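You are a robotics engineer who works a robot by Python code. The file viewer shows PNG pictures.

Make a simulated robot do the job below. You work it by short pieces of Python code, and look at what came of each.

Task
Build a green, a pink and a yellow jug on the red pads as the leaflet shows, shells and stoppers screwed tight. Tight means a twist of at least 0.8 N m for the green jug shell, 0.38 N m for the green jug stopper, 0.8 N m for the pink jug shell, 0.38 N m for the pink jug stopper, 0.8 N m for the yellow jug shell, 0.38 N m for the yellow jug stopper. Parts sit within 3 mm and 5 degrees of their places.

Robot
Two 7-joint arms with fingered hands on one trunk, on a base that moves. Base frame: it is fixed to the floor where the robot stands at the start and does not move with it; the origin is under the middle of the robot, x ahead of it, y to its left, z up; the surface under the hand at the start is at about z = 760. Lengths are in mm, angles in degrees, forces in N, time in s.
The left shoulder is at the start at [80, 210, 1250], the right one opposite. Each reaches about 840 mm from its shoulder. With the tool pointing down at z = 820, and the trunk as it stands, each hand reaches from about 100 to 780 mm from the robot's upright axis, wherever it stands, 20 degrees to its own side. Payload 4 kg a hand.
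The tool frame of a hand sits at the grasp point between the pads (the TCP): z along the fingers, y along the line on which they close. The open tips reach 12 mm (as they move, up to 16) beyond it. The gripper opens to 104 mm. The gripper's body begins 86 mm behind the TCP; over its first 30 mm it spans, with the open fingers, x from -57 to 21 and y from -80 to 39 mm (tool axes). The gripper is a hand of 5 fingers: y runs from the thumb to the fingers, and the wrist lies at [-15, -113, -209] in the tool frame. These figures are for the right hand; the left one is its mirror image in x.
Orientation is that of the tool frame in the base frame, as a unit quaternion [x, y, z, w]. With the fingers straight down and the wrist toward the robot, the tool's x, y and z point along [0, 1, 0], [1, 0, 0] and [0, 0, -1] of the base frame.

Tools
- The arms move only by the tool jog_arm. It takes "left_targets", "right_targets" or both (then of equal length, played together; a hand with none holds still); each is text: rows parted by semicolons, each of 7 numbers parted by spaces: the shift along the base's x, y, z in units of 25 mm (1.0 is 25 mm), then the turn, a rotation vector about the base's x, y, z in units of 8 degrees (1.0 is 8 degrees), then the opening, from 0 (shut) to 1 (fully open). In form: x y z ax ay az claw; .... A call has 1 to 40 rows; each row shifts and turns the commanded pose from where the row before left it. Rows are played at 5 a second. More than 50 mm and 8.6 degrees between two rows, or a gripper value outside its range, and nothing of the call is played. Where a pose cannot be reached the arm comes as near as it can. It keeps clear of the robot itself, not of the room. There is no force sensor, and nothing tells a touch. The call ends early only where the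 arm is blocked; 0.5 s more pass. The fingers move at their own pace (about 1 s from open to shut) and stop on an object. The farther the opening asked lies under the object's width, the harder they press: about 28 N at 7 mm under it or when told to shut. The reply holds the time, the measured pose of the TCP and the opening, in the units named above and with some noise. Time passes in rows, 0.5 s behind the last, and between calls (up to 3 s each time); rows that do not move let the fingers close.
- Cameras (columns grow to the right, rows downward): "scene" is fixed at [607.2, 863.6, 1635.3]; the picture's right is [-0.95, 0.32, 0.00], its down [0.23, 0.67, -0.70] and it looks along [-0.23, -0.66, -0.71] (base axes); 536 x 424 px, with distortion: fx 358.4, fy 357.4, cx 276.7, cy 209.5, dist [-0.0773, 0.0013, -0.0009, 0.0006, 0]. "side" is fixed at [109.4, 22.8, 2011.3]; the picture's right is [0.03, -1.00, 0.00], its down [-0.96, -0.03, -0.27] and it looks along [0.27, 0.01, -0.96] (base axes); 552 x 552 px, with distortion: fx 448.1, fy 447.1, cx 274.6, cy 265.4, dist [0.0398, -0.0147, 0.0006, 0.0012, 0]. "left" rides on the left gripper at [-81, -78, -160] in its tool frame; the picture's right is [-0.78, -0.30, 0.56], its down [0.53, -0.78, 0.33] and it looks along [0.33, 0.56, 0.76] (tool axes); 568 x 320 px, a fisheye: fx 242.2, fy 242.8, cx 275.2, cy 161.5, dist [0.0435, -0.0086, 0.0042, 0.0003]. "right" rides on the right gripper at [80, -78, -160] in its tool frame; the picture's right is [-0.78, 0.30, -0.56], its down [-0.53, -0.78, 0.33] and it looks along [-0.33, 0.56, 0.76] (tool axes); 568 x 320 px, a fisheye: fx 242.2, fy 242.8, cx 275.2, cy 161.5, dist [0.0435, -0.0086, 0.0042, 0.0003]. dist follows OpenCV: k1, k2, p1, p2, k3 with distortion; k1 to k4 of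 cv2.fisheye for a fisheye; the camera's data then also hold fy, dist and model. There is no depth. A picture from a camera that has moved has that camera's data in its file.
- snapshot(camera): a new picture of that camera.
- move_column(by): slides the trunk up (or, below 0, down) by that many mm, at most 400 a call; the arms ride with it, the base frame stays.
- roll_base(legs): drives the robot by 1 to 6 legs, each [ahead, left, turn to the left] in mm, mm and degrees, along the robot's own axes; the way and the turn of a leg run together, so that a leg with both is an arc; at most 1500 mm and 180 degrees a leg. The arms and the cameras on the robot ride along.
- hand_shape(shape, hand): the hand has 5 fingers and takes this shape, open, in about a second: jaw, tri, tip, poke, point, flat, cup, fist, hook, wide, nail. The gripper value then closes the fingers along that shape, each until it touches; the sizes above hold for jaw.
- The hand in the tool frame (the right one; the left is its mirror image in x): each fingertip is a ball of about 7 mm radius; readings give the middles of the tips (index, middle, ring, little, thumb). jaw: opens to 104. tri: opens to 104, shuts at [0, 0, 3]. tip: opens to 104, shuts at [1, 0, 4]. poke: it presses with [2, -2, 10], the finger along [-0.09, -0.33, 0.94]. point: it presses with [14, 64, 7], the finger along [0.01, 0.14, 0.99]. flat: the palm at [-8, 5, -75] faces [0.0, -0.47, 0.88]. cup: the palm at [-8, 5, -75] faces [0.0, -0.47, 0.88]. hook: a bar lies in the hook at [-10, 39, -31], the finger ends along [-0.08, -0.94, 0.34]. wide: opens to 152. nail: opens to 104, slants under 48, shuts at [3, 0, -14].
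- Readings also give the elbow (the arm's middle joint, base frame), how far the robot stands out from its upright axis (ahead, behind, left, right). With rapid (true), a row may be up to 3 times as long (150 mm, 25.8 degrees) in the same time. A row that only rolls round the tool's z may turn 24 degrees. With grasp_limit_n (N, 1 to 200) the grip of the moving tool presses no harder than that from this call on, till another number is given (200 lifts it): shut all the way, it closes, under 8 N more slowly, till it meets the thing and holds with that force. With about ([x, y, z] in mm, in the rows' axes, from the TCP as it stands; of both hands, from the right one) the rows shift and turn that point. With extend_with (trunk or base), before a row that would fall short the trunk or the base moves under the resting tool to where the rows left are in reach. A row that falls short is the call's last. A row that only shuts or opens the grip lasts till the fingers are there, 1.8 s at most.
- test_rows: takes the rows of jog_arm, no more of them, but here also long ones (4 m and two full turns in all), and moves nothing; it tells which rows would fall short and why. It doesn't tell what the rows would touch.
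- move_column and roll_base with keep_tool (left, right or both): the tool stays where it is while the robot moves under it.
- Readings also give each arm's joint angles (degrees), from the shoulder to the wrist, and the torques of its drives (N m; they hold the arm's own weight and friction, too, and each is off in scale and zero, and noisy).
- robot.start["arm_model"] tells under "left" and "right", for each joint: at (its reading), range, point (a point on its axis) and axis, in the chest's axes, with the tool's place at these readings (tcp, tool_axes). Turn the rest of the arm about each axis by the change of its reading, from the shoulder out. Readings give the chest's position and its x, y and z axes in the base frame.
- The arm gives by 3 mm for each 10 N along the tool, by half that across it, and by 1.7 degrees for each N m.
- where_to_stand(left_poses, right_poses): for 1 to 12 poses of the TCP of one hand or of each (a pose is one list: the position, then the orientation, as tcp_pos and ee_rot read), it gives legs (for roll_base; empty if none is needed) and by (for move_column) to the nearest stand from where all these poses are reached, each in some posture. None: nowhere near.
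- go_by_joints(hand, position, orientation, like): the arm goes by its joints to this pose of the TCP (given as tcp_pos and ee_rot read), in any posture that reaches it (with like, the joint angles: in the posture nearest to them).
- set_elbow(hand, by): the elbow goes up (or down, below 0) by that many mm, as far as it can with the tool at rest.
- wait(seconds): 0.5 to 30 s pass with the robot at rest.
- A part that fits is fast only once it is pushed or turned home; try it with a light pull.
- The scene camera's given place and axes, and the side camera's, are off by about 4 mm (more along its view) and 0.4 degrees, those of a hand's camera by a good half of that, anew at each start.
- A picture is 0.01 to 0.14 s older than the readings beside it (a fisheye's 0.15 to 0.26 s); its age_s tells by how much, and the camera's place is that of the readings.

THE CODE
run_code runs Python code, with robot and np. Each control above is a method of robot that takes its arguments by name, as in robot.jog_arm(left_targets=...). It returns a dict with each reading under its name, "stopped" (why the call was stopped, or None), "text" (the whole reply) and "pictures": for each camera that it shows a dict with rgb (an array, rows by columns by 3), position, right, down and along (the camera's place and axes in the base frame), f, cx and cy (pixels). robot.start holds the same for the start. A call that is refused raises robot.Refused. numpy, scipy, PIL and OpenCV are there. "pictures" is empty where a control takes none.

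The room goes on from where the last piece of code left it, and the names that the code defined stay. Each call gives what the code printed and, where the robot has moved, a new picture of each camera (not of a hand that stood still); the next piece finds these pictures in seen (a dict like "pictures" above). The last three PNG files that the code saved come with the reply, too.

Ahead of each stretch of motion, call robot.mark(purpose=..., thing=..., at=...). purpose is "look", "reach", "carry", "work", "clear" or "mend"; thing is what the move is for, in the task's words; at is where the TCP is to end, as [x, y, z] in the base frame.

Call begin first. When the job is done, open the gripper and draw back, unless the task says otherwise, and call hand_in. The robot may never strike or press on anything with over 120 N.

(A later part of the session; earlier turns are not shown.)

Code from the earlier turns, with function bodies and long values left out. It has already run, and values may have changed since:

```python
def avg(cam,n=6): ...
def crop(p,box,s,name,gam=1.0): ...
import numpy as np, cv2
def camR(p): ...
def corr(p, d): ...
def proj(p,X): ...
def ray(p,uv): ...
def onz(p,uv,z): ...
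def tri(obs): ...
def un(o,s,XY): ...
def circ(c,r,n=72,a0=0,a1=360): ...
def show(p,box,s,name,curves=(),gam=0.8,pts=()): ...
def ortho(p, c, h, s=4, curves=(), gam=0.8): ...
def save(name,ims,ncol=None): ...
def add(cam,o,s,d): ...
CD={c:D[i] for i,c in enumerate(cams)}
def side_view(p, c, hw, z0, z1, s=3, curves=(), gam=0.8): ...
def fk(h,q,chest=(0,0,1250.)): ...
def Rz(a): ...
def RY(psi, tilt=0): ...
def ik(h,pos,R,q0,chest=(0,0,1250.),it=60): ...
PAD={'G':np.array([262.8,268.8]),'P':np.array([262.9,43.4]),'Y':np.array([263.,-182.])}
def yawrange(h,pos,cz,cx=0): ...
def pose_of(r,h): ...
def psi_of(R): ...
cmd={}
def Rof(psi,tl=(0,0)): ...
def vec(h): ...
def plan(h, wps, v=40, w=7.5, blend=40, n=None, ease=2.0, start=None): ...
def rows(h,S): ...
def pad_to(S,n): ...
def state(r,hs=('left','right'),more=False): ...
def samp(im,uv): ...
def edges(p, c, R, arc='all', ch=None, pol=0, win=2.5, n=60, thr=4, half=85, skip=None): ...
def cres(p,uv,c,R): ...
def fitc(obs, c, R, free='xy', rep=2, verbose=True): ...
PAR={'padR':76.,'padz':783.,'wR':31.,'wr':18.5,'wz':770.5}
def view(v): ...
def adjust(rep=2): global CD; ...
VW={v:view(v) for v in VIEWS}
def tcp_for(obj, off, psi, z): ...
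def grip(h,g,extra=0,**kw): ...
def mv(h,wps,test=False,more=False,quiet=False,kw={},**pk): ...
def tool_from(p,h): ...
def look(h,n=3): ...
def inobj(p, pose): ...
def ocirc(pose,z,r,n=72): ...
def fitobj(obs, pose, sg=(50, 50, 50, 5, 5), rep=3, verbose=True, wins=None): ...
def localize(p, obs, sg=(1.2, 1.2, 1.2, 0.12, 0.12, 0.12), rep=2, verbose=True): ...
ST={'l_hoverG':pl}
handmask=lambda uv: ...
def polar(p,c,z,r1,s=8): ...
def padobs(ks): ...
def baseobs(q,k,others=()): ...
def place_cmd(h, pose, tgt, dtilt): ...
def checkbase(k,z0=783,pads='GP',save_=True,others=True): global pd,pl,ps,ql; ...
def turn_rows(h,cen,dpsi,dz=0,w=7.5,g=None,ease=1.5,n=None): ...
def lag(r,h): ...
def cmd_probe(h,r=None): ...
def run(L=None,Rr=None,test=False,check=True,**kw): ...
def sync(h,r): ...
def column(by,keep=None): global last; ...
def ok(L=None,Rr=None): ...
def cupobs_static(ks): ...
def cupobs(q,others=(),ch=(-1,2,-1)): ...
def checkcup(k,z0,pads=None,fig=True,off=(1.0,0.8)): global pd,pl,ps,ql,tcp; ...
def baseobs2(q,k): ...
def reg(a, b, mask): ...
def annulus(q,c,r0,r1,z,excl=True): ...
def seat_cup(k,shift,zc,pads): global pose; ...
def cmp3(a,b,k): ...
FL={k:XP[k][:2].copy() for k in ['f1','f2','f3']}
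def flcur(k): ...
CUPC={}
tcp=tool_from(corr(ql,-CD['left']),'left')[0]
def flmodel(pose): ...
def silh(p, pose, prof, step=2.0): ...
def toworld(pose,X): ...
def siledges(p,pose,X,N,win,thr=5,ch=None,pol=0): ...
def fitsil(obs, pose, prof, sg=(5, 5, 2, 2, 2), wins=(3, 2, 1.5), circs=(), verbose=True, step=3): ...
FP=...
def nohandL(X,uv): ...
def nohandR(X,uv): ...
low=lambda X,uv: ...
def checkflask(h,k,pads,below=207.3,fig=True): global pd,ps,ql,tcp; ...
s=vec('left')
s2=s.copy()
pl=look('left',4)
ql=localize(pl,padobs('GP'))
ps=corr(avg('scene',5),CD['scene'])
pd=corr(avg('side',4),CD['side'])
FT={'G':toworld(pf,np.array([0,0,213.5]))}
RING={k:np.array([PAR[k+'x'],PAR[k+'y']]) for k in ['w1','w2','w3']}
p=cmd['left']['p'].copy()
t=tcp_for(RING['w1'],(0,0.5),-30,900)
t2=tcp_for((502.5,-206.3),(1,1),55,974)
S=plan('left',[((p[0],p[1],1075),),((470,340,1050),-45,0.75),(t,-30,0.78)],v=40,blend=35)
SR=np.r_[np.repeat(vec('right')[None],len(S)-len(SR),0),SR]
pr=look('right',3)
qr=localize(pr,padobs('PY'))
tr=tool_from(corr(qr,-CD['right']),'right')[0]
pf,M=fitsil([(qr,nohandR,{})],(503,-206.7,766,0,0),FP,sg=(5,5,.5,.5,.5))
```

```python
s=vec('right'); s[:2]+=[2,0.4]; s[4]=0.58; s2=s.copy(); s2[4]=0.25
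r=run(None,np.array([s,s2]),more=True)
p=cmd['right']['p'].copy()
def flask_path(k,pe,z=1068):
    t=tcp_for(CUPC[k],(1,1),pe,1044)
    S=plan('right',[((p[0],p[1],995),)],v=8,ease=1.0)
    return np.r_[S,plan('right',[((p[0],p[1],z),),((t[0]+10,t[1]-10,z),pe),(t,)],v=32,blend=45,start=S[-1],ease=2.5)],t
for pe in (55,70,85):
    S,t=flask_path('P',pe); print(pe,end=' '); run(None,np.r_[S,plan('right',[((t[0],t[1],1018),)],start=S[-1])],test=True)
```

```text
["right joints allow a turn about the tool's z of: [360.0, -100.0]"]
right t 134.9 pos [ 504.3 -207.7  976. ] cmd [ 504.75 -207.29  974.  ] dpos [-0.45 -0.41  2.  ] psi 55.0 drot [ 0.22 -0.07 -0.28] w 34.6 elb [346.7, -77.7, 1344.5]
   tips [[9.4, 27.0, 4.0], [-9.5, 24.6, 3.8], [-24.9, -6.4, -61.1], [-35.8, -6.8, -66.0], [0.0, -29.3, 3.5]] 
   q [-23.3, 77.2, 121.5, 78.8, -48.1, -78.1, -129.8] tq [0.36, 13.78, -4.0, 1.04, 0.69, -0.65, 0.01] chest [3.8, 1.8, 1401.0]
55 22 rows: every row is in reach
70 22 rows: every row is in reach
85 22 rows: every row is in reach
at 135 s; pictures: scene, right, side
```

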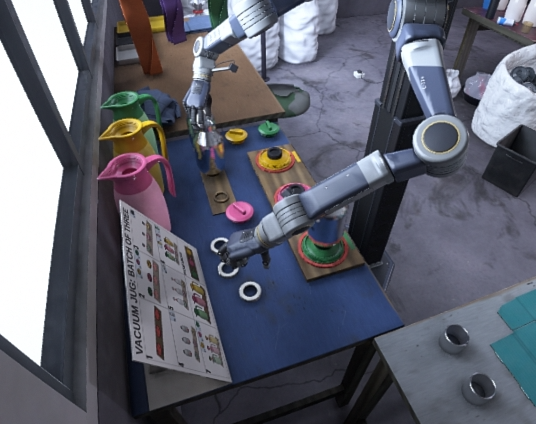

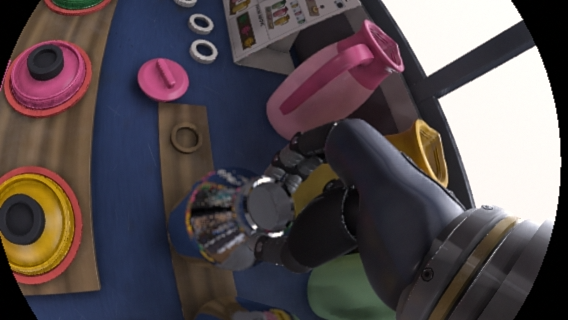

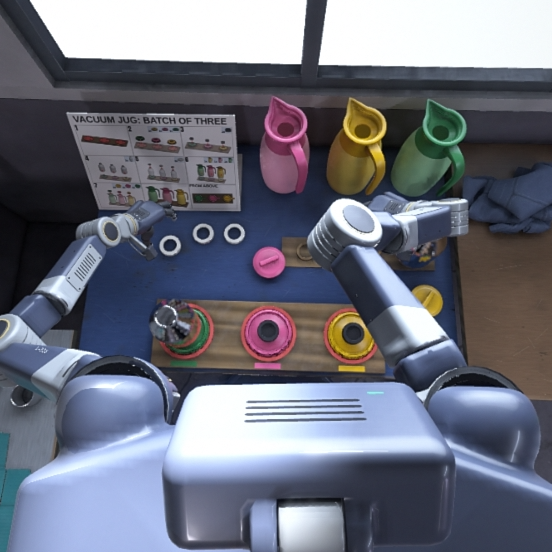

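```python
S,t=flask_path('P',65)
robot.mark(purpose="carry",thing="flask for the pink jug",at=[float(t[0]),float(t[1]),1023])
r=run(None,S,more=True)
def checkflask(h,k,pads,below=208,use_scene=True,use_side=None):
    global ql,ps,pd,tcp
    pl=look(h,4); ps=corr(avg('scene',5),CD['scene']); pd=corr(avg('side',4),CD['side'])
    ql=localize(pl,padobs(pads)); tcp=tool_from(corr(ql,-CD[h]),h)[0]; print('tcp',tcp,'d',tcp-cmd[h]['p'])
    obs=[(ql,nohandL if h=='left' else nohandR,{})]+([(ps,low,{})] if use_scene else [])+([(pd,use_side,{})] if use_side else [])
    pose,M=fitsil(obs,(tcp[0],tcp[1],tcp[2]-below,0,0),FP,sg=(5,5,1.0,2,2),wins=(4,3,2,1.5))
    print('rel',pose[:2]-CUPC[k][:2],'top',toworld(pose,np.array([0,0,213.5]))-tcp)
    box=(230,140,410,300) if h=='left' else (140,140,320,300)
    save('a.png',[show(ql,box,4,None,[toworld(pose,silh(ql,pose,FP)[0])],0.7),side_view(ps,pose,80,780,1050,2.5,[toworld(pose,silh(ps,pose,FP)[0])],0.7),side_view(pd,pose,90,780,1050,3,[toworld(pose,silh(pd,pose,FP)[0])],0.7)])
    return pose
pose=checkflask('right','P','PG',use_scene=False)
```

```text
["right joints allow a turn about the tool's z of: [80.0, -220.0]"]
right t 142.1 pos [ 264.8   43.1 1044. ] cmd [ 264.21   43.01 1044.  ] dpos [0.59 0.09 0.  ] psi 65.0 drot [-0.22  0.05 -0.07] w 34.0 elb [32.6, -240.4, 1105.7]
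   tips [[9.6, 26.3, 3.8], [-8.4, 25.1, 3.9], [-24.6, -3.4, -65.7], [-36.3, -5.1, -70.3], [-2.3, -29.0, 2.1]] 
   q [-26.5, -7.1, -16.3, 122.8, 11.6, -81.6, -21.1] tq [0.46, 3.4, -0.02, 6.55, 0.55, 1.02, 0.0] chest [2.3, 1.7, 1399.0]
loc [-0.53 -1.46  1.92] [-0.06  0.    0.04] n [35, 41] med 0.24 inl 0.92
tcp [ 264.4    41.06 1045.25] d [ 0.19 -1.95  1.25]
pose [266.96  39.25 837.58  -0.22  -1.37] sd [0.55 0.45 0.6  0.2  0.3 ] n [107] [] med 0.27 inl 0.78
rel [ 3.23 -5.09] top [-2.54 -1.    5.77]
at 142 s; pictures: scene, right, side
```

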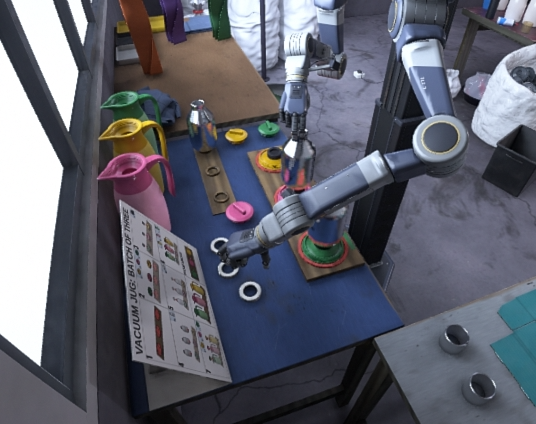

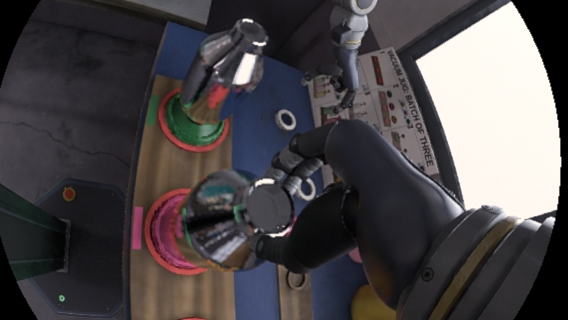

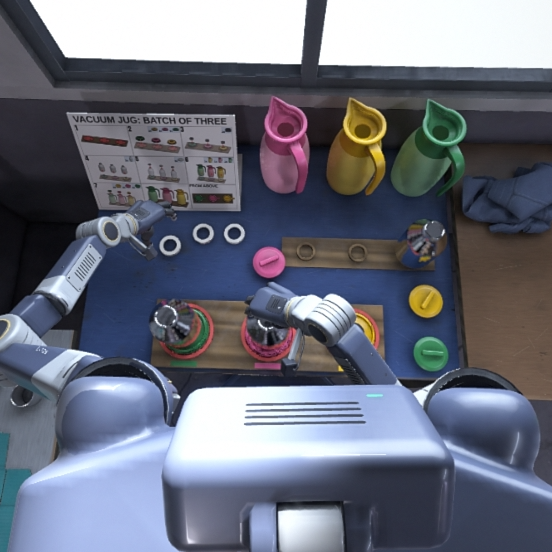

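```python
def flfig(h,pose):
    box=(250,140,400,290) if h=='left' else (150,140,300,290)
    save('a.png',[show(ql,box,4,None,[toworld(pose,silh(ql,pose,FP)[0])],0.7),side_view(ps,pose,80,780,1050,3,[toworld(pose,silh(ps,pose,FP)[0])],0.7),side_view(pd,pose,90,780,1050,3.3,[toworld(pose,silh(pd,pose,FP)[0])],0.7)])
pose,M=fitsil([(ql,nohandR,{}),(ps,lambda X,uv:(X[:,2]<190)&(uv[:,1]<186),{}),(pd,lambda X,uv:X[:,0]<5,{})],pose,FP,sg=(5,5,1.0,2,2),wins=(3,2,1.5))
print('rel',pose[:2]-CUPC['P'][:2],'top',toworld(pose,np.array([0,0,213.5]))-tcp)
flfig('right',pose)
```

```text
pose [261.14  39.74 838.17  -0.14   0.91] sd [0.63 0.42 0.6  0.2  0.36] n [90, 112, 79] [] med 0.57 inl 0.59
rel [-2.59 -4.59] top [ 0.11 -0.81  6.39]
at 142 s; pictures: a.png
```

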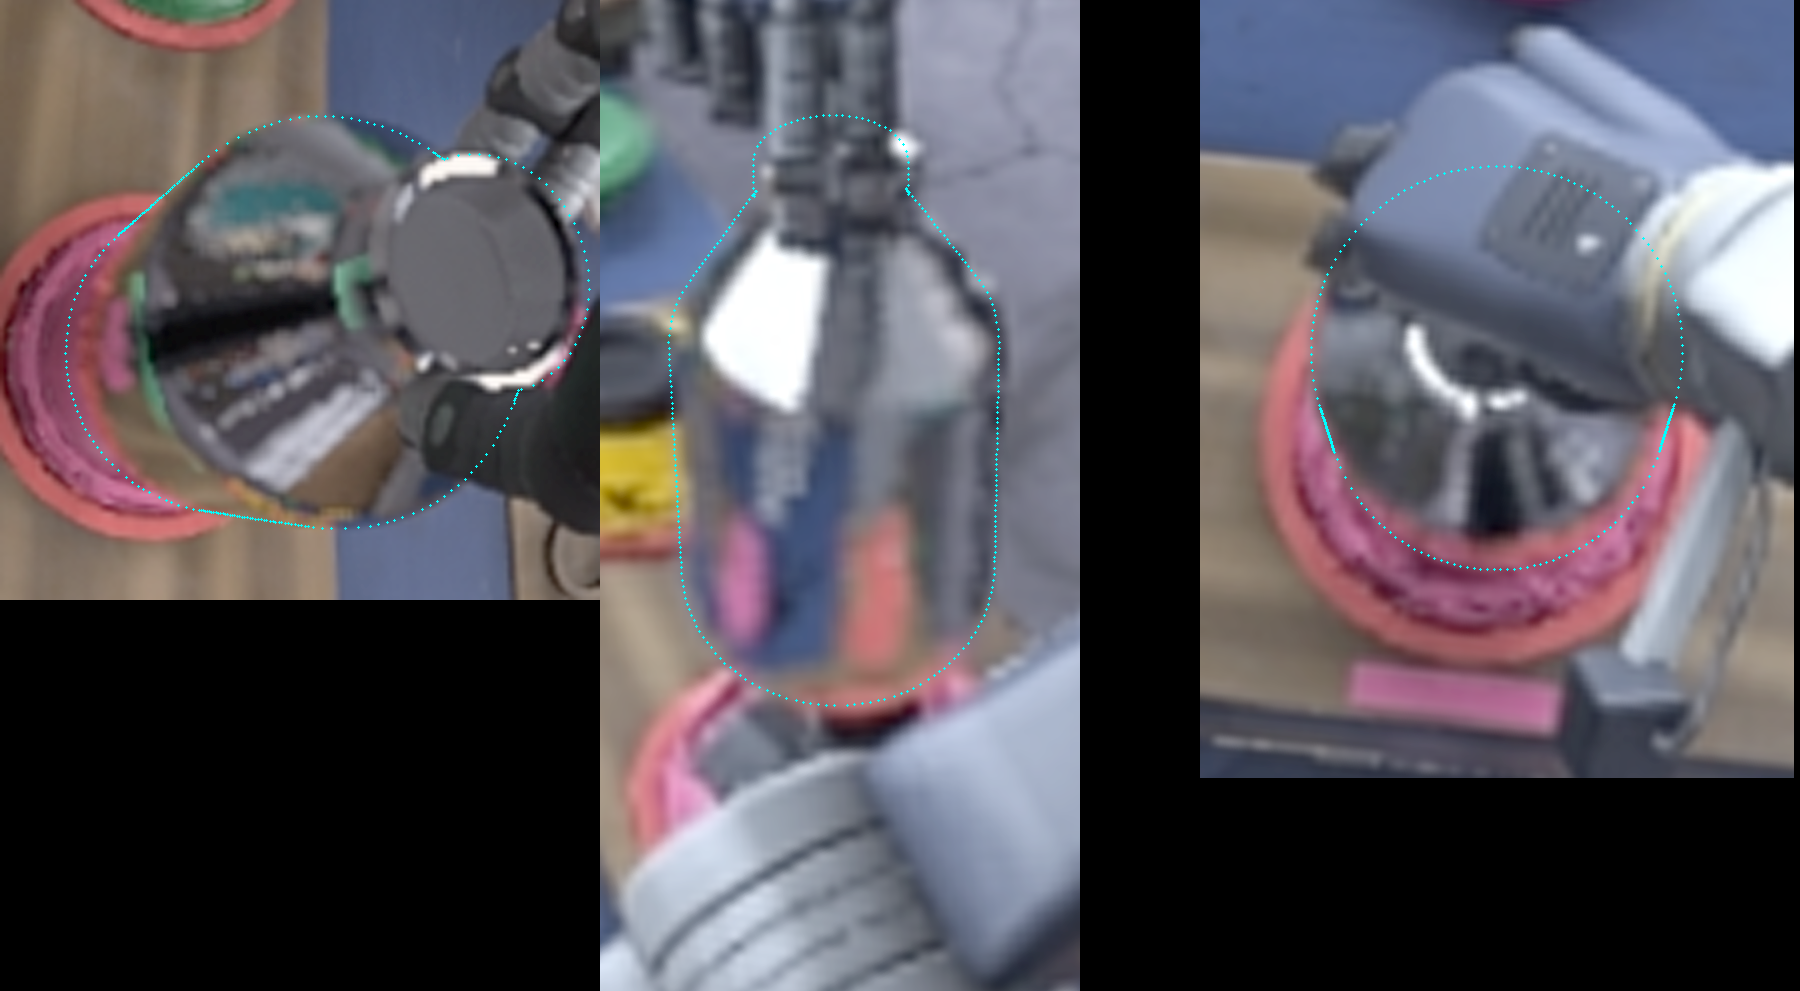

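```python
pA=np.array([266.96,39.25,837.58,-0.22,-1.37]); pB=pose.copy()
save('a.png',[show(ql,(140,160,260,280),7,None,(),0.7),show(ql,(140,160,260,280),7,None,[toworld(q,silh(ql,q,FP)[0]) for q in (pA,pB)],0.7)])
save('b.png',[side_view(ps,pB,75,820,1050,5,(),0.7),side_view(ps,pB,75,820,1050,5,[toworld(q,silh(ps,q,FP)[0]) for q in (pA,pB)],0.7)])
```

```text
at 142 s; pictures: a.png, b.png
```

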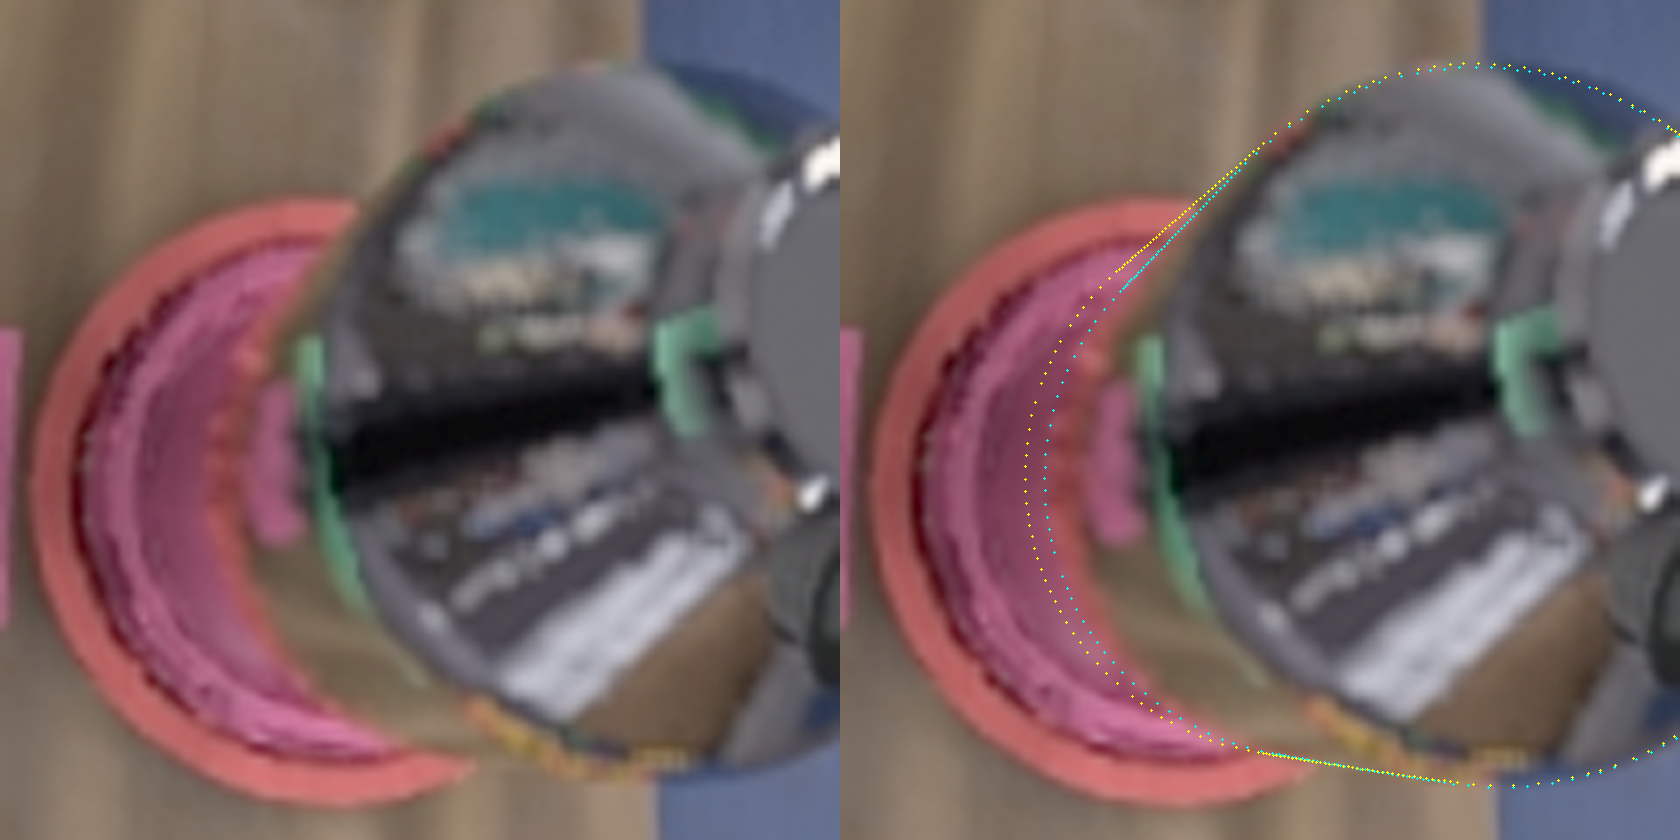

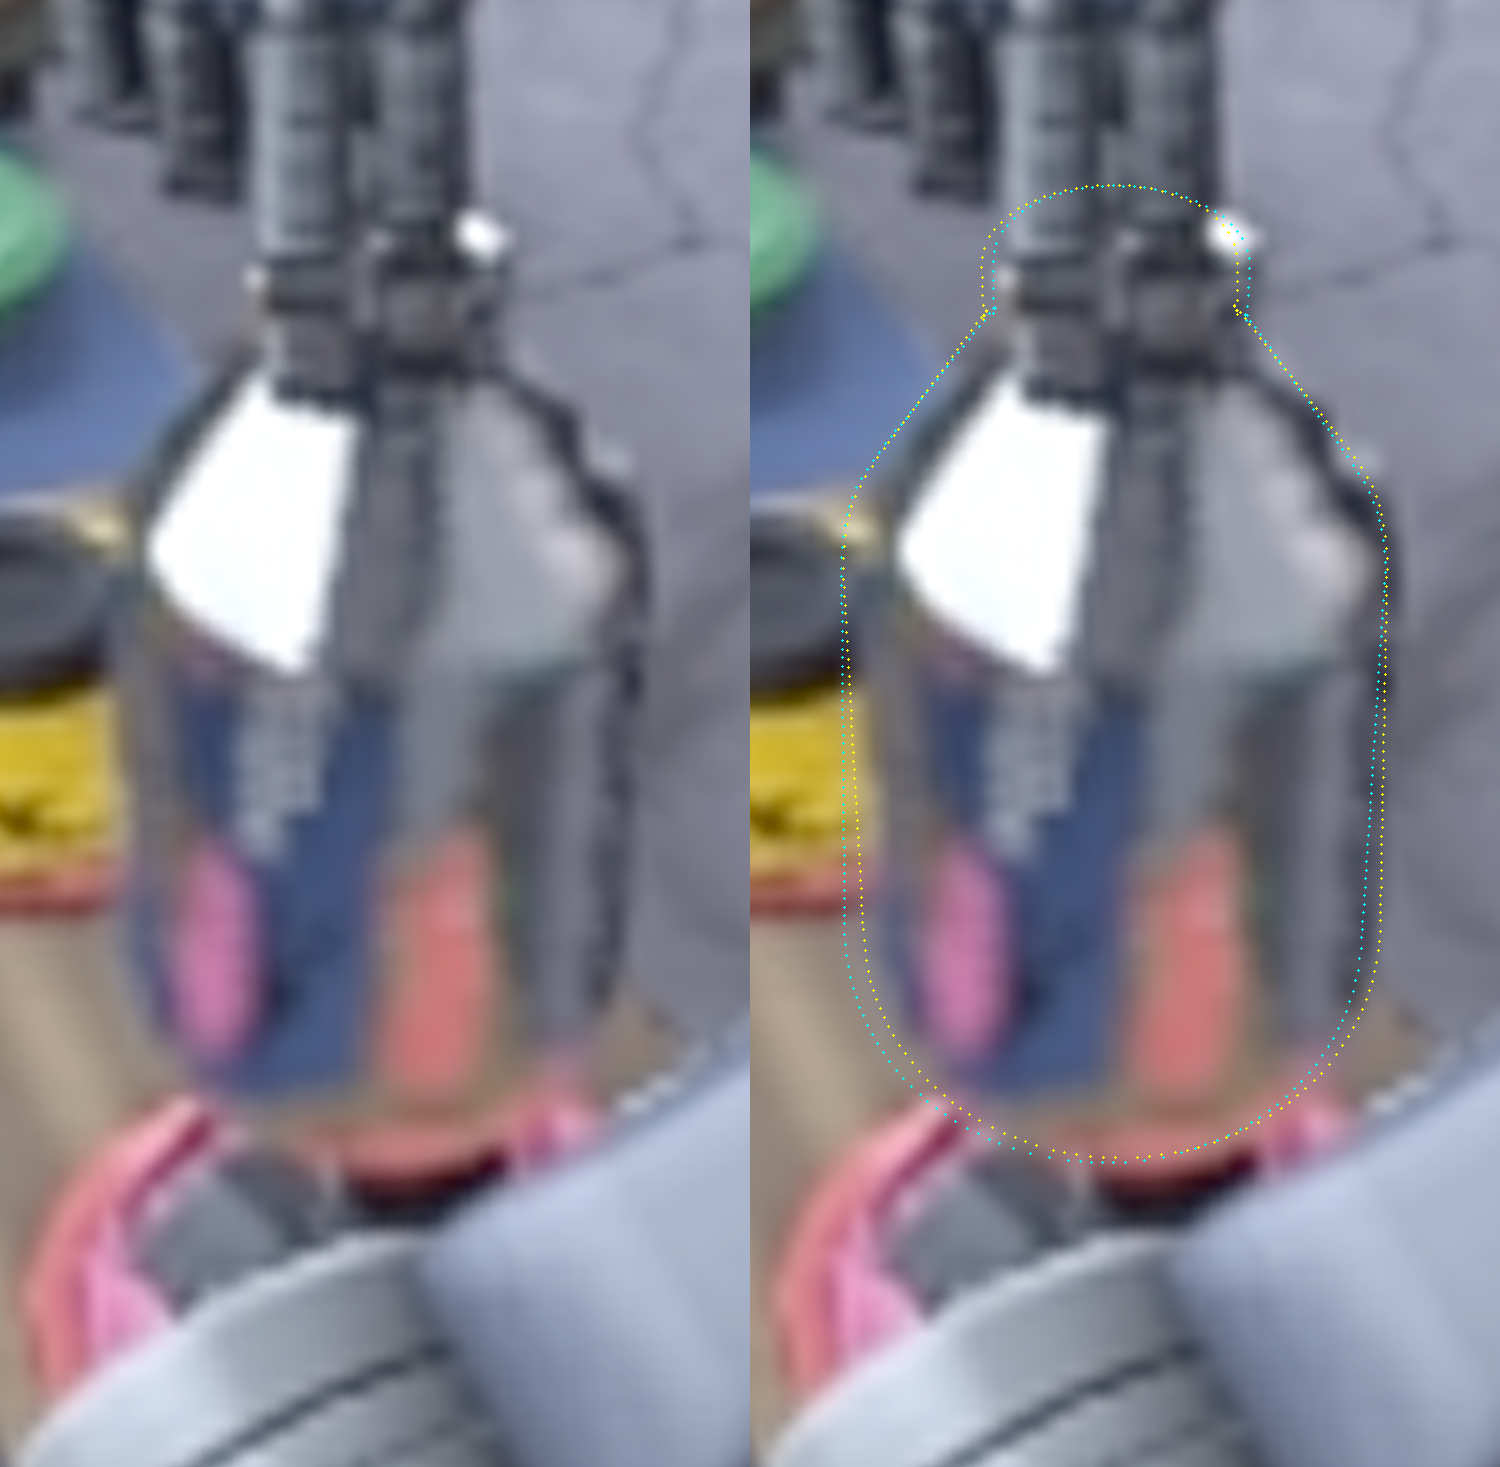

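```python
old=ql
pr=look('right',3); print('change without waiting',np.abs(pr['f32']-old['f32'])[160:280,140:300].mean())
r=robot.wait(seconds=1.0); last=r; state(r,['right'])
pr=look('right',4); print('change after waiting',np.abs(pr['f32']-old['f32'])[160:280,140:300].mean())
ps=corr(avg('scene',6),CD['scene']); pd=corr(avg('side',4),CD['side'])
ql=localize(pr,padobs('PG')); tcp=tool_from(corr(ql,-CD['right']),'right')[0]; print('tcp',tcp,'d',tcp-cmd['right']['p'])
pA,M=fitsil([(ql,nohandR,{})],pA,FP,sg=(5,5,1.0,2,2),wins=(3,2,1.5))
pS,M=fitsil([(ps,lambda X,uv:(X[:,2]<190)&(uv[:,1]<187),{})],pB,FP,sg=(5,5,1.0,1,1),wins=(2,1.5,1.5))
gp=np.array([263.8,268.64,815.2,0,-.32])
cur=[toworld(q,silh(ql,q,FP)[0]) for q in (pA,pS,gp)]+[circ((*PAD['P'],786),75),circ((*PAD['G'],786),75),circ((*RING['w1'],773.3),30)]
show(ql,(130,10,310,290),5,'a.png',cur,0.7)
save('b.png',[side_view(ps,pB,75,820,1050,4,[toworld(q,silh(ps,q,FP)[0]) for q in (pA,pS)],0.7)])
```

```text
change without waiting 1.3221904
right t 143.1 pos [ 264.9   43.1 1044.4] cmd [ 264.21   43.01 1044.  ] dpos [0.69 0.09 0.4 ] psi 65.0 drot [-0.11  0.02 -0.07] w 34.0 elb [32.6, -240.4, 1105.7]
change after waiting 4.9939194
loc [-1.22 -0.38  0.3 ] [-0.04 -0.08  0.05] n [36, 42] med 0.14 inl 0.99
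tcp [ 263.65   42.21 1043.88] d [-0.56 -0.8  -0.12]
pose [264.96  40.2  838.17  -0.68  -0.67] sd [0.53 0.52 0.56 0.25 0.32] n [101] [] med 0.25 inl 0.84
pose [261.85  39.32 837.7   -1.31   0.32] sd [1.31 2.14 0.95 0.82 0.59] n [123] [] med 0.39 inl 0.72
at 143 s; pictures: scene, side, a.png, b.png
```

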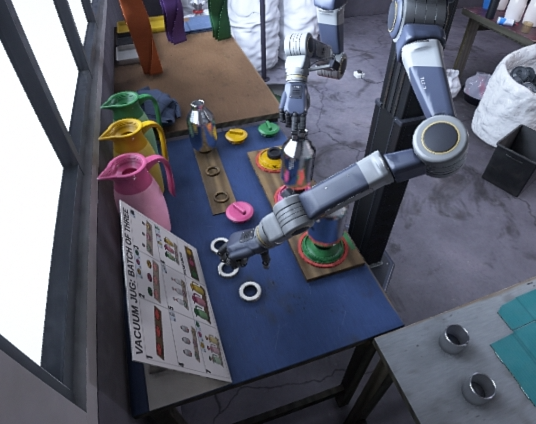

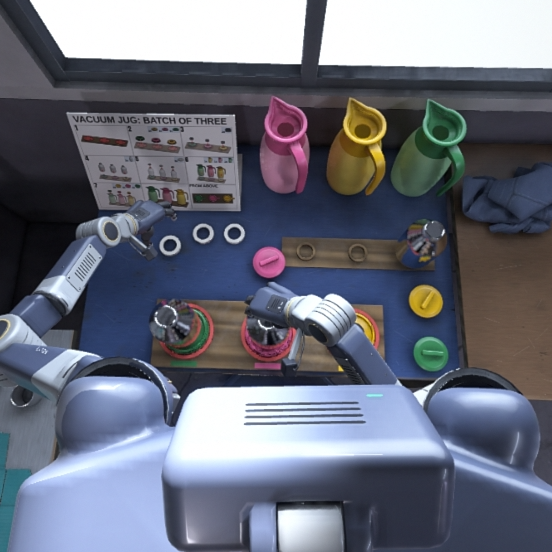

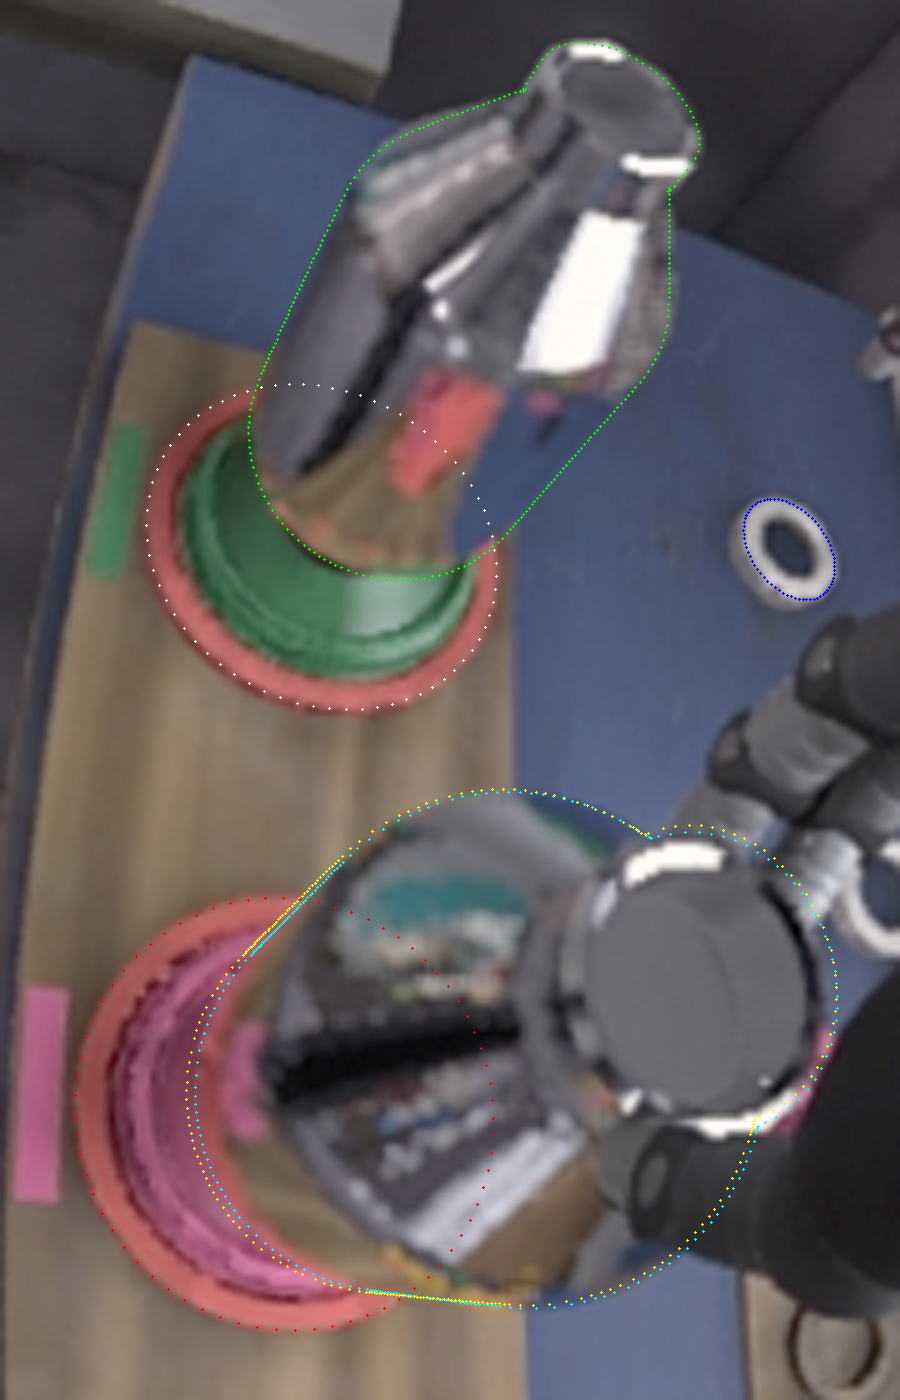

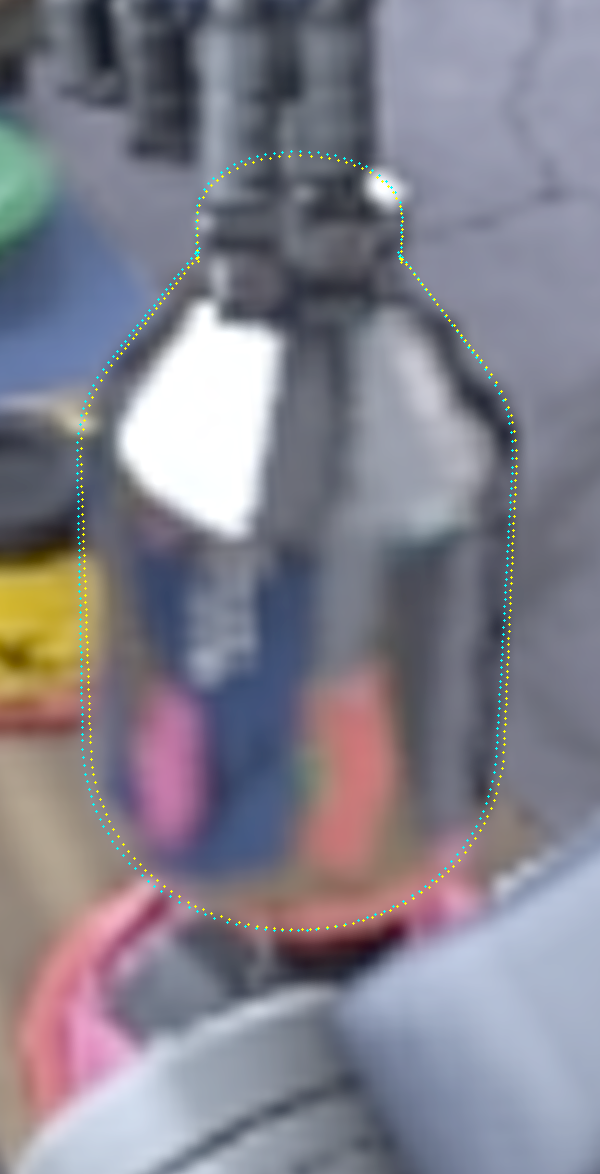

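```python
def settle(t=0.5):
    global last
    last=robot.wait(seconds=t); return last
def checkflask(h,k,pads,below=206.5,keep_scene=low):
    global ql,ps,pd,tcp
    state(settle(),[h])
    pl=look(h,4); ps=corr(avg('scene',5),CD['scene']); pd=corr(avg('side',4),CD['side'])
    ql=localize(pl,padobs(pads)); tcp=tool_from(corr(ql,-CD[h]),h)[0]; print('tcp',tcp,'d',tcp-cmd[h]['p'])
    nh=nohandL if h=='left' else nohandR
    pa,M=fitsil([(ql,nh,{})],(tcp[0],tcp[1],tcp[2]-below,0,0),FP,sg=(5,5,1.0,2,2),wins=(4,3,2,1.5))
    pose,M=fitsil([(ql,nh,{}),(ps,keep_scene,{})],pa,FP,sg=(5,5,1.0,2,2),wins=(2,1.5))
    print('rel',pose[:2]-CUPC[k][:2],'top',toworld(pose,np.array([0,0,213.5])),'top-tcp',toworld(pose,np.array([0,0,213.5]))-tcp)
    flfig(h,pose); return pose
p=cmd['right']['p']; t=p+[-0.8,3.6,0]
r=mv('right',[((t[0],t[1],1036),),((t[0],t[1],1018),)],v=3.5,blend=2,more=True)
pose=checkflask('right','P','PG',keep_scene=lambda X,uv:(X[:,2]<190)&(uv[:,1]<187))
```

```text
["right joints allow a turn about the tool's z of: [90.0, -220.0]"]
right t 145.2 pos [ 263.5   46.4 1022.6] cmd [ 263.41   46.61 1018.  ] dpos [ 0.09 -0.21  4.6 ] psi 65.0 drot [ 0.06 -0.25  0.04] w 34.1 elb [21.6, -245.6, 1107.1]
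   tips [[8.1, 25.4, 3.9], [-9.1, 24.1, 3.5], [-24.6, -3.4, -65.7], [-36.3, -5.1, -70.3], [0.3, -30.3, 3.0]] 
   q [-26.7, -9.3, -16.4, 119.7, 11.2, -76.2, -22.3] tq [0.21, 1.07, -0.53, 3.77, 0.2, 0.1, -0.07] chest [2.4, 0.3, 1401.1]
right t 145.9 pos [ 263.9   46.4 1022.4] cmd [ 263.41   46.61 1018.  ] dpos [ 0.49 -0.21  4.4 ] psi 65.0 drot [ 0.06 -0.25  0.04] w 34.3 elb [25.2, -243.8, 1108.0]
loc [-0.8  -0.51  0.09] [-0.05 -0.05  0.03] n [36, 42] med 0.14 inl 0.99
tcp [ 263.25   46.61 1022.4 ] d [-0.16  0.    4.4 ]
pose [263.71  46.27 816.51   0.2   -0.58] sd [0.45 0.46 0.59 0.22 0.3 ] n [112] [] med 0.18 inl 0.85
pose [263.79  46.19 816.66   0.16  -0.75] sd [0.42 0.45 0.5  0.22 0.26] n [111, 90] [] med 0.25 inl 0.85
rel [0.06 1.86] top [ 260.98   45.58 1030.14] top-tcp [-2.27 -1.03  7.74]
at 147 s; pictures: scene, right, side, a.png
```

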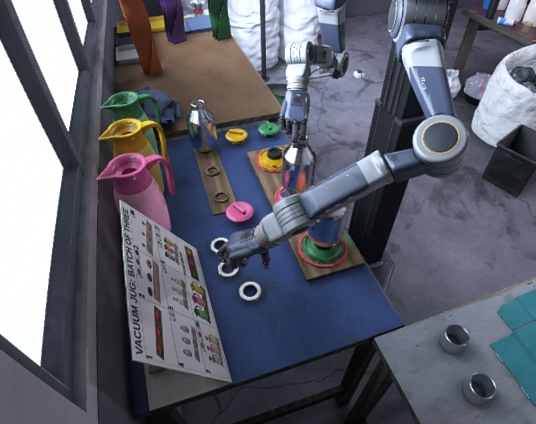

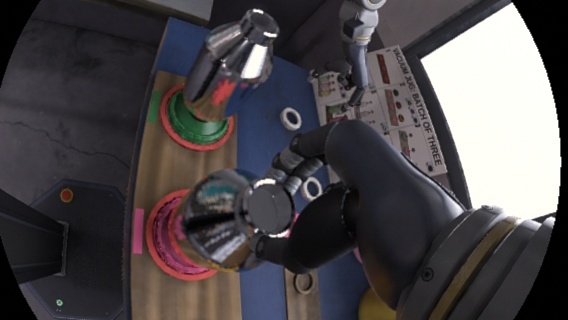

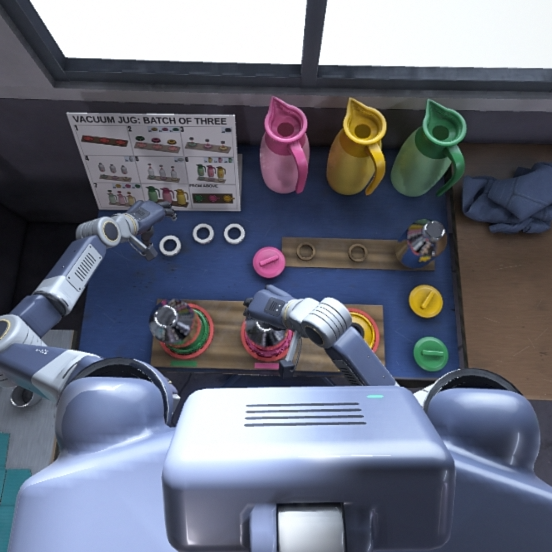

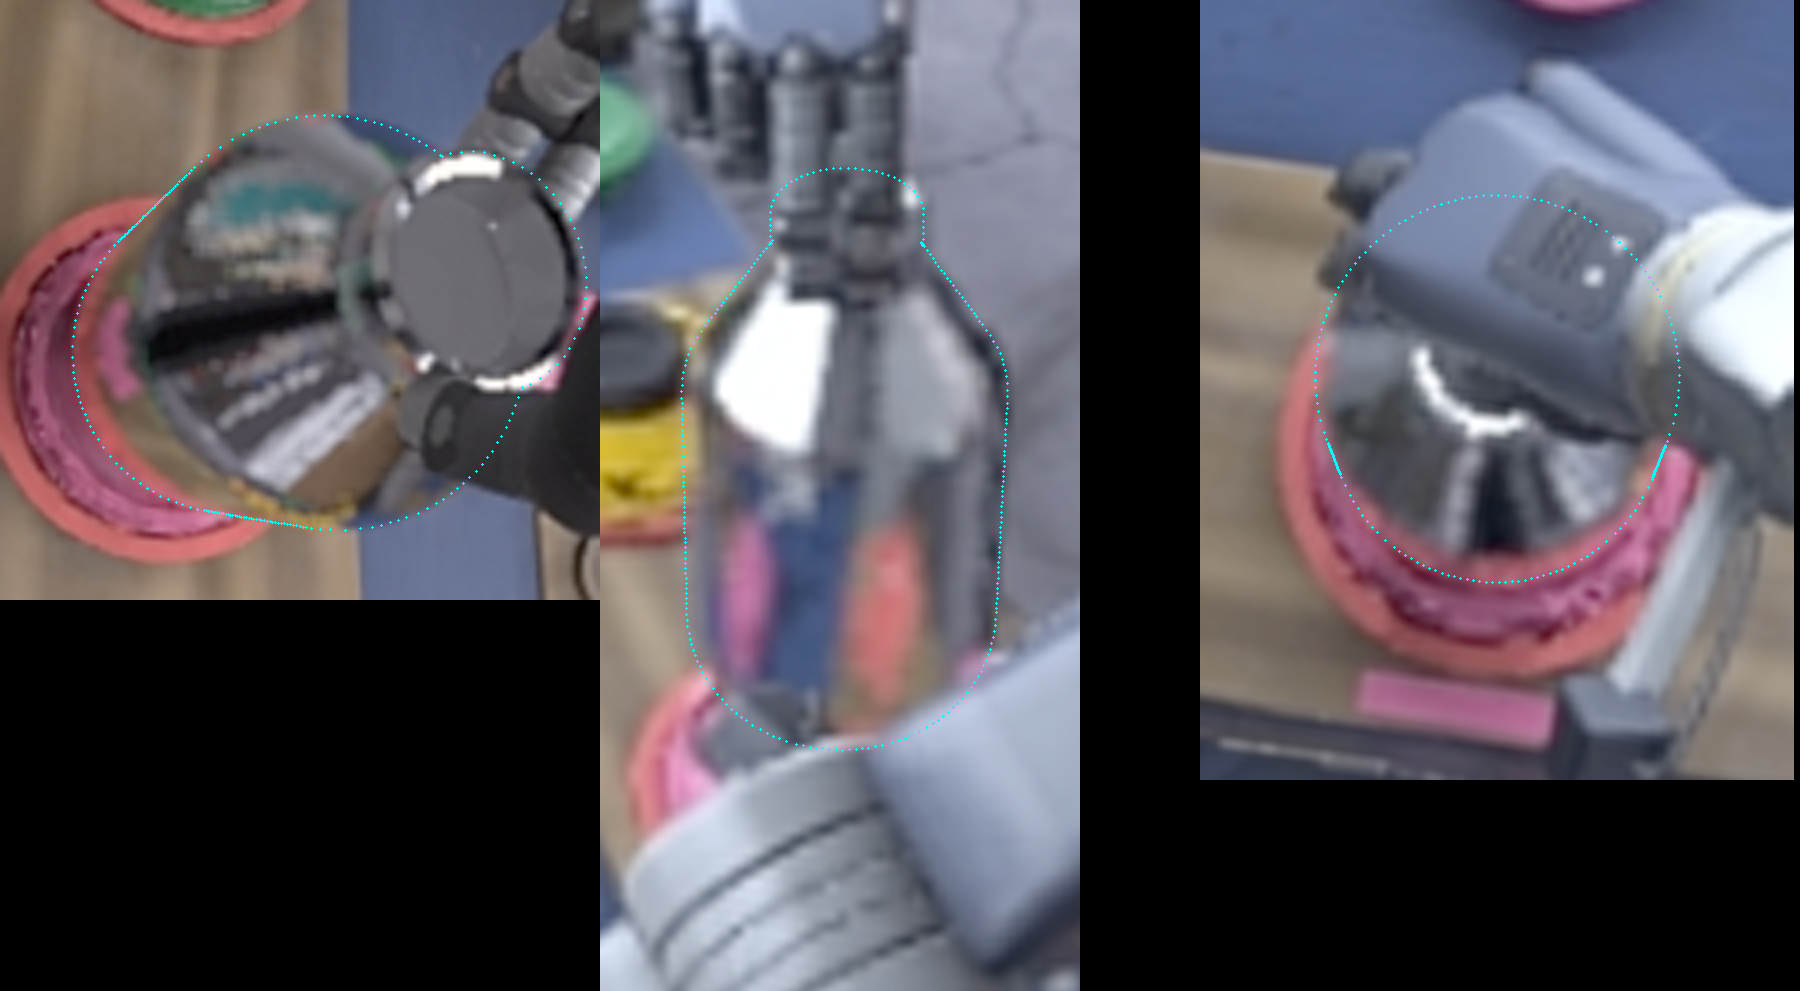

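```python
robot.mark(purpose="clear",thing="flask for the pink jug",at=[264,45,1080])
s=vec('right'); s[:3]+=[1.3,-1.0,3.0]; s2=s.copy(); s2[4]=0.68
r=run(None,np.array([s,s2]))
settle(); pr=look('right',4); qr=localize(pr,padobs('PG'))
pf,M=fitsil([(qr,nohandR,{})],(*CUPC['P'][:2],815.5,0,0),FP,sg=(5,5,.5,2,2)); FT['P']=toworld(pf,np.array([0,0,213.5])); print('P top',FT['P'])
p=cmd['right']['p'].copy()
t2=tcp_for((502.8,-357.3),(0.5,1),50,974)
robot.mark(purpose="reach",thing="flask for the yellow jug",at=t2.tolist())
S=plan('right',[((p[0],p[1],1075),),((t2[0],t2[1],1050),50,0.70),((t2[0],t2[1],1003),)],v=42,blend=35)
r=run(None,S,more=True)
state(settle(),['right']); pr=look('right',4); qr=localize(pr,padobs('Y')); tr=tool_from(corr(qr,-CD['right']),'right')[0]; print('right tcp',tr,tr-cmd['right']['p'])
pf,M=fitsil([(qr,nohandR,{})],(*FL['f3'],766,0,0),FP,sg=(5,5,.5,.5,.5)); neck=toworld(pf,np.array([0,0,205.])); print('neck',neck,'in tool',RY(50).T@(neck-tr))
```

```text
["right joints allow a turn about the tool's z of: [80.0, -220.0]"]
right t 148.4 pos [ 263.4   45.7 1022. ] cmd [ 264.71   45.61 1021.  ] dpos [-1.31  0.09  1.  ] psi 65.0 drot [-0.11  0.02  0.04] w 70.8 elb [21.9, -246.2, 1106.9]
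loc [-0.4  -0.55  0.39] [-0.07  0.    0.07] n [35, 42] med 0.14 inl 0.97
pose [263.6   45.43 815.61   0.15  -0.09] sd [0.5  0.48 0.46 0.26 0.36] n [100] [] med 0.22 inl 0.83
P top [ 263.25   44.87 1029.11]
["right joints allow a turn about the tool's z of: [240.0, -100.0]"]
right t 153.0 pos [ 500.7 -358.8 1004.9] cmd [ 502.54 -358.39 1003.  ] dpos [-1.84 -0.41  1.9 ] psi 50.0 drot [-0.28  0.23  0.12] w 71.1 elb [216.9, -265.1, 1139.0]
   tips [[7.9, 42.8, 4.0], [-8.1, 43.0, 3.6], [-25.6, -6.6, -56.0], [-36.2, -8.0, -61.4], [-0.2, -44.3, 2.5]] 
   q [23.5, 33.1, 17.9, 69.2, 27.5, -99.0, -84.0] tq [0.17, 11.24, -0.61, 5.48, 0.93, 0.06, -0.03] chest [2.9, 1.2, 1400.6]
right t 153.5 pos [ 500.7 -358.8 1004.9] cmd [ 502.54 -358.39 1003.  ] dpos [-1.84 -0.41  1.9 ] psi 50.0 drot [-0.28  0.23  0.12] w 71.1 elb [216.9, -265.1, 1139.0]
loc [-0.85  0.35 -0.36] [-0.01 -0.03 -0.02] n [47] med 0.12 inl 1.00
right tcp [ 499.82 -358.7  1001.78] [-2.72 -0.31 -1.22]
pose [ 502.63 -355.29  765.94    0.05   -0.09] sd [0.49 0.5  0.43 0.23 0.22] n [94] [] med 0.25 inl 0.84
neck [ 502.3  -355.47  970.94] in tool [ 0.18  4.07 30.84]
at 154 s; pictures: scene, right, side
```

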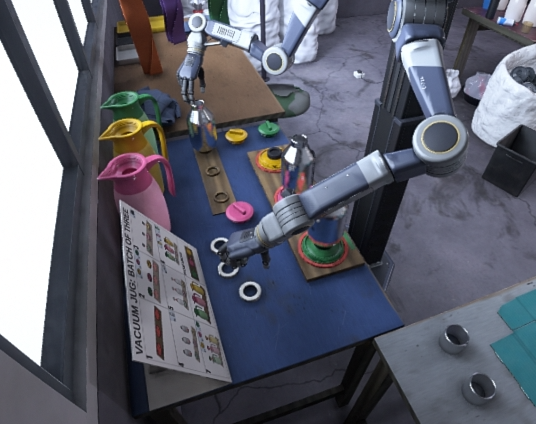

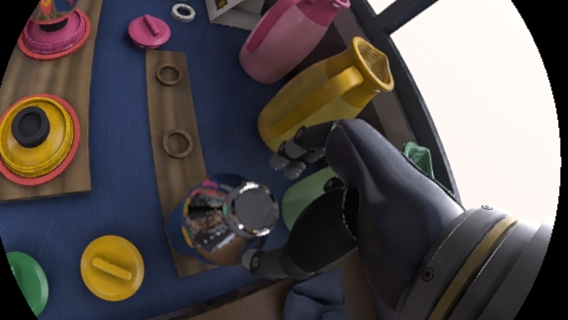

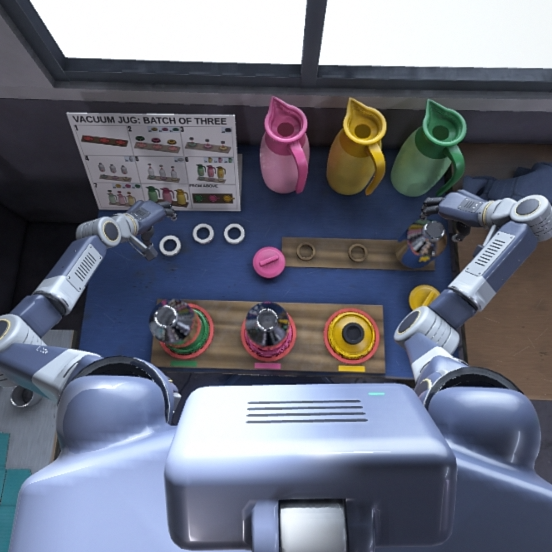

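```python
p=cmd['right']['p']; t2=np.array([p[0]+2.8,p[1]+2.5,974.3])
S=plan('right',[((t2[0],t2[1],992),None,0.66),(t2,None,0.64)],v=9,blend=6,ease=1.5); s=S[-1].copy(); s[4]=0.25
r=run(None,np.r_[S,S[-1:],[s]],more=True)
p=cmd['right']['p'].copy()
S,t=flask_path('Y',80)
robot.mark(purpose="carry",thing="flask for the yellow jug",at=[float(t[0]),float(t[1]),1023])
r=run(None,S,more=True)
pose=checkflask('right','Y','YP',keep_scene=lambda X,uv:(X[:,2]<190)&(X[:,0]<0))
```

```text
["right joints allow a turn about the tool's z of: [240.0, -90.0]"]
right t 156.2 pos [ 504.5 -355.6  974.9] cmd [ 505.34 -355.89  974.3 ] dpos [-0.84  0.29  0.6 ] psi 50.0 drot [-0.28  0.23  0.12] w 37.8 elb [214.1, -263.2, 1135.0]
   tips [[8.8, 29.2, 4.3], [-9.6, 25.4, 2.9], [-24.6, -6.4, -59.6], [-35.4, -7.4, -65.9], [0.1, -28.4, 4.1]] 
   q [23.4, 32.3, 17.7, 64.8, 27.5, -94.3, -86.2] tq [0.06, 11.77, -0.16, 5.49, 1.1, 0.06, 0.01] chest [2.9, 1.1, 1400.6]
["right joints allow a turn about the tool's z of: [60.0, -230.0]"]
right t 162.8 pos [ 263.2 -183.2 1043.3] cmd [ 264.43 -181.78 1044.  ] dpos [-1.23 -1.42 -0.7 ] psi 80.0 drot [ 0.   0.  -0.1] w 35.4 elb [38.1, -493.9, 1312.0]
   tips [[9.1, 28.1, 4.0], [-9.6, 24.9, 4.1], [-25.0, -3.7, -65.7], [-36.7, -6.6, -69.8], [0.1, -28.4, 4.1]] 
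   q [95.3, 70.6, -122.0, 124.4, 85.2, -51.5, -54.9] tq [0.5, 7.11, 3.83, 4.53, 0.97, 0.56, 0.01] chest [3.3, 0.2, 1400.4]
right t 163.3 pos [ 263.2 -183.4 1043.7] cmd [ 264.43 -181.78 1044.  ] dpos [-1.23 -1.62 -0.3 ] psi 80.0 drot [ 0.   0.  -0.1] w 35.4 elb [34.3, -493.1, 1312.7]
loc [-0.71 -0.88  0.04] [-0.06 -0.07  0.01] n [34, 43] med 0.12 inl 0.99
tcp [ 263.62 -183.66 1044.1 ] d [-0.81 -1.88  0.1 ]
pose [ 259.24 -182.07  837.71    0.35    0.54] sd [0.51 0.56 0.65 0.3  0.31] n [102] [] med 0.19 inl 0.86
pose [ 259.44 -181.47  836.9     0.75    0.34] sd [0.47 0.48 0.53 0.23 0.26] n [103, 43] [] med 0.24 inl 0.82
rel [-4.18 -0.84] top [ 260.71 -184.27 1050.37] top-tcp [-2.91 -0.61  6.27]
at 163 s; pictures: scene, right, side, a.png
```

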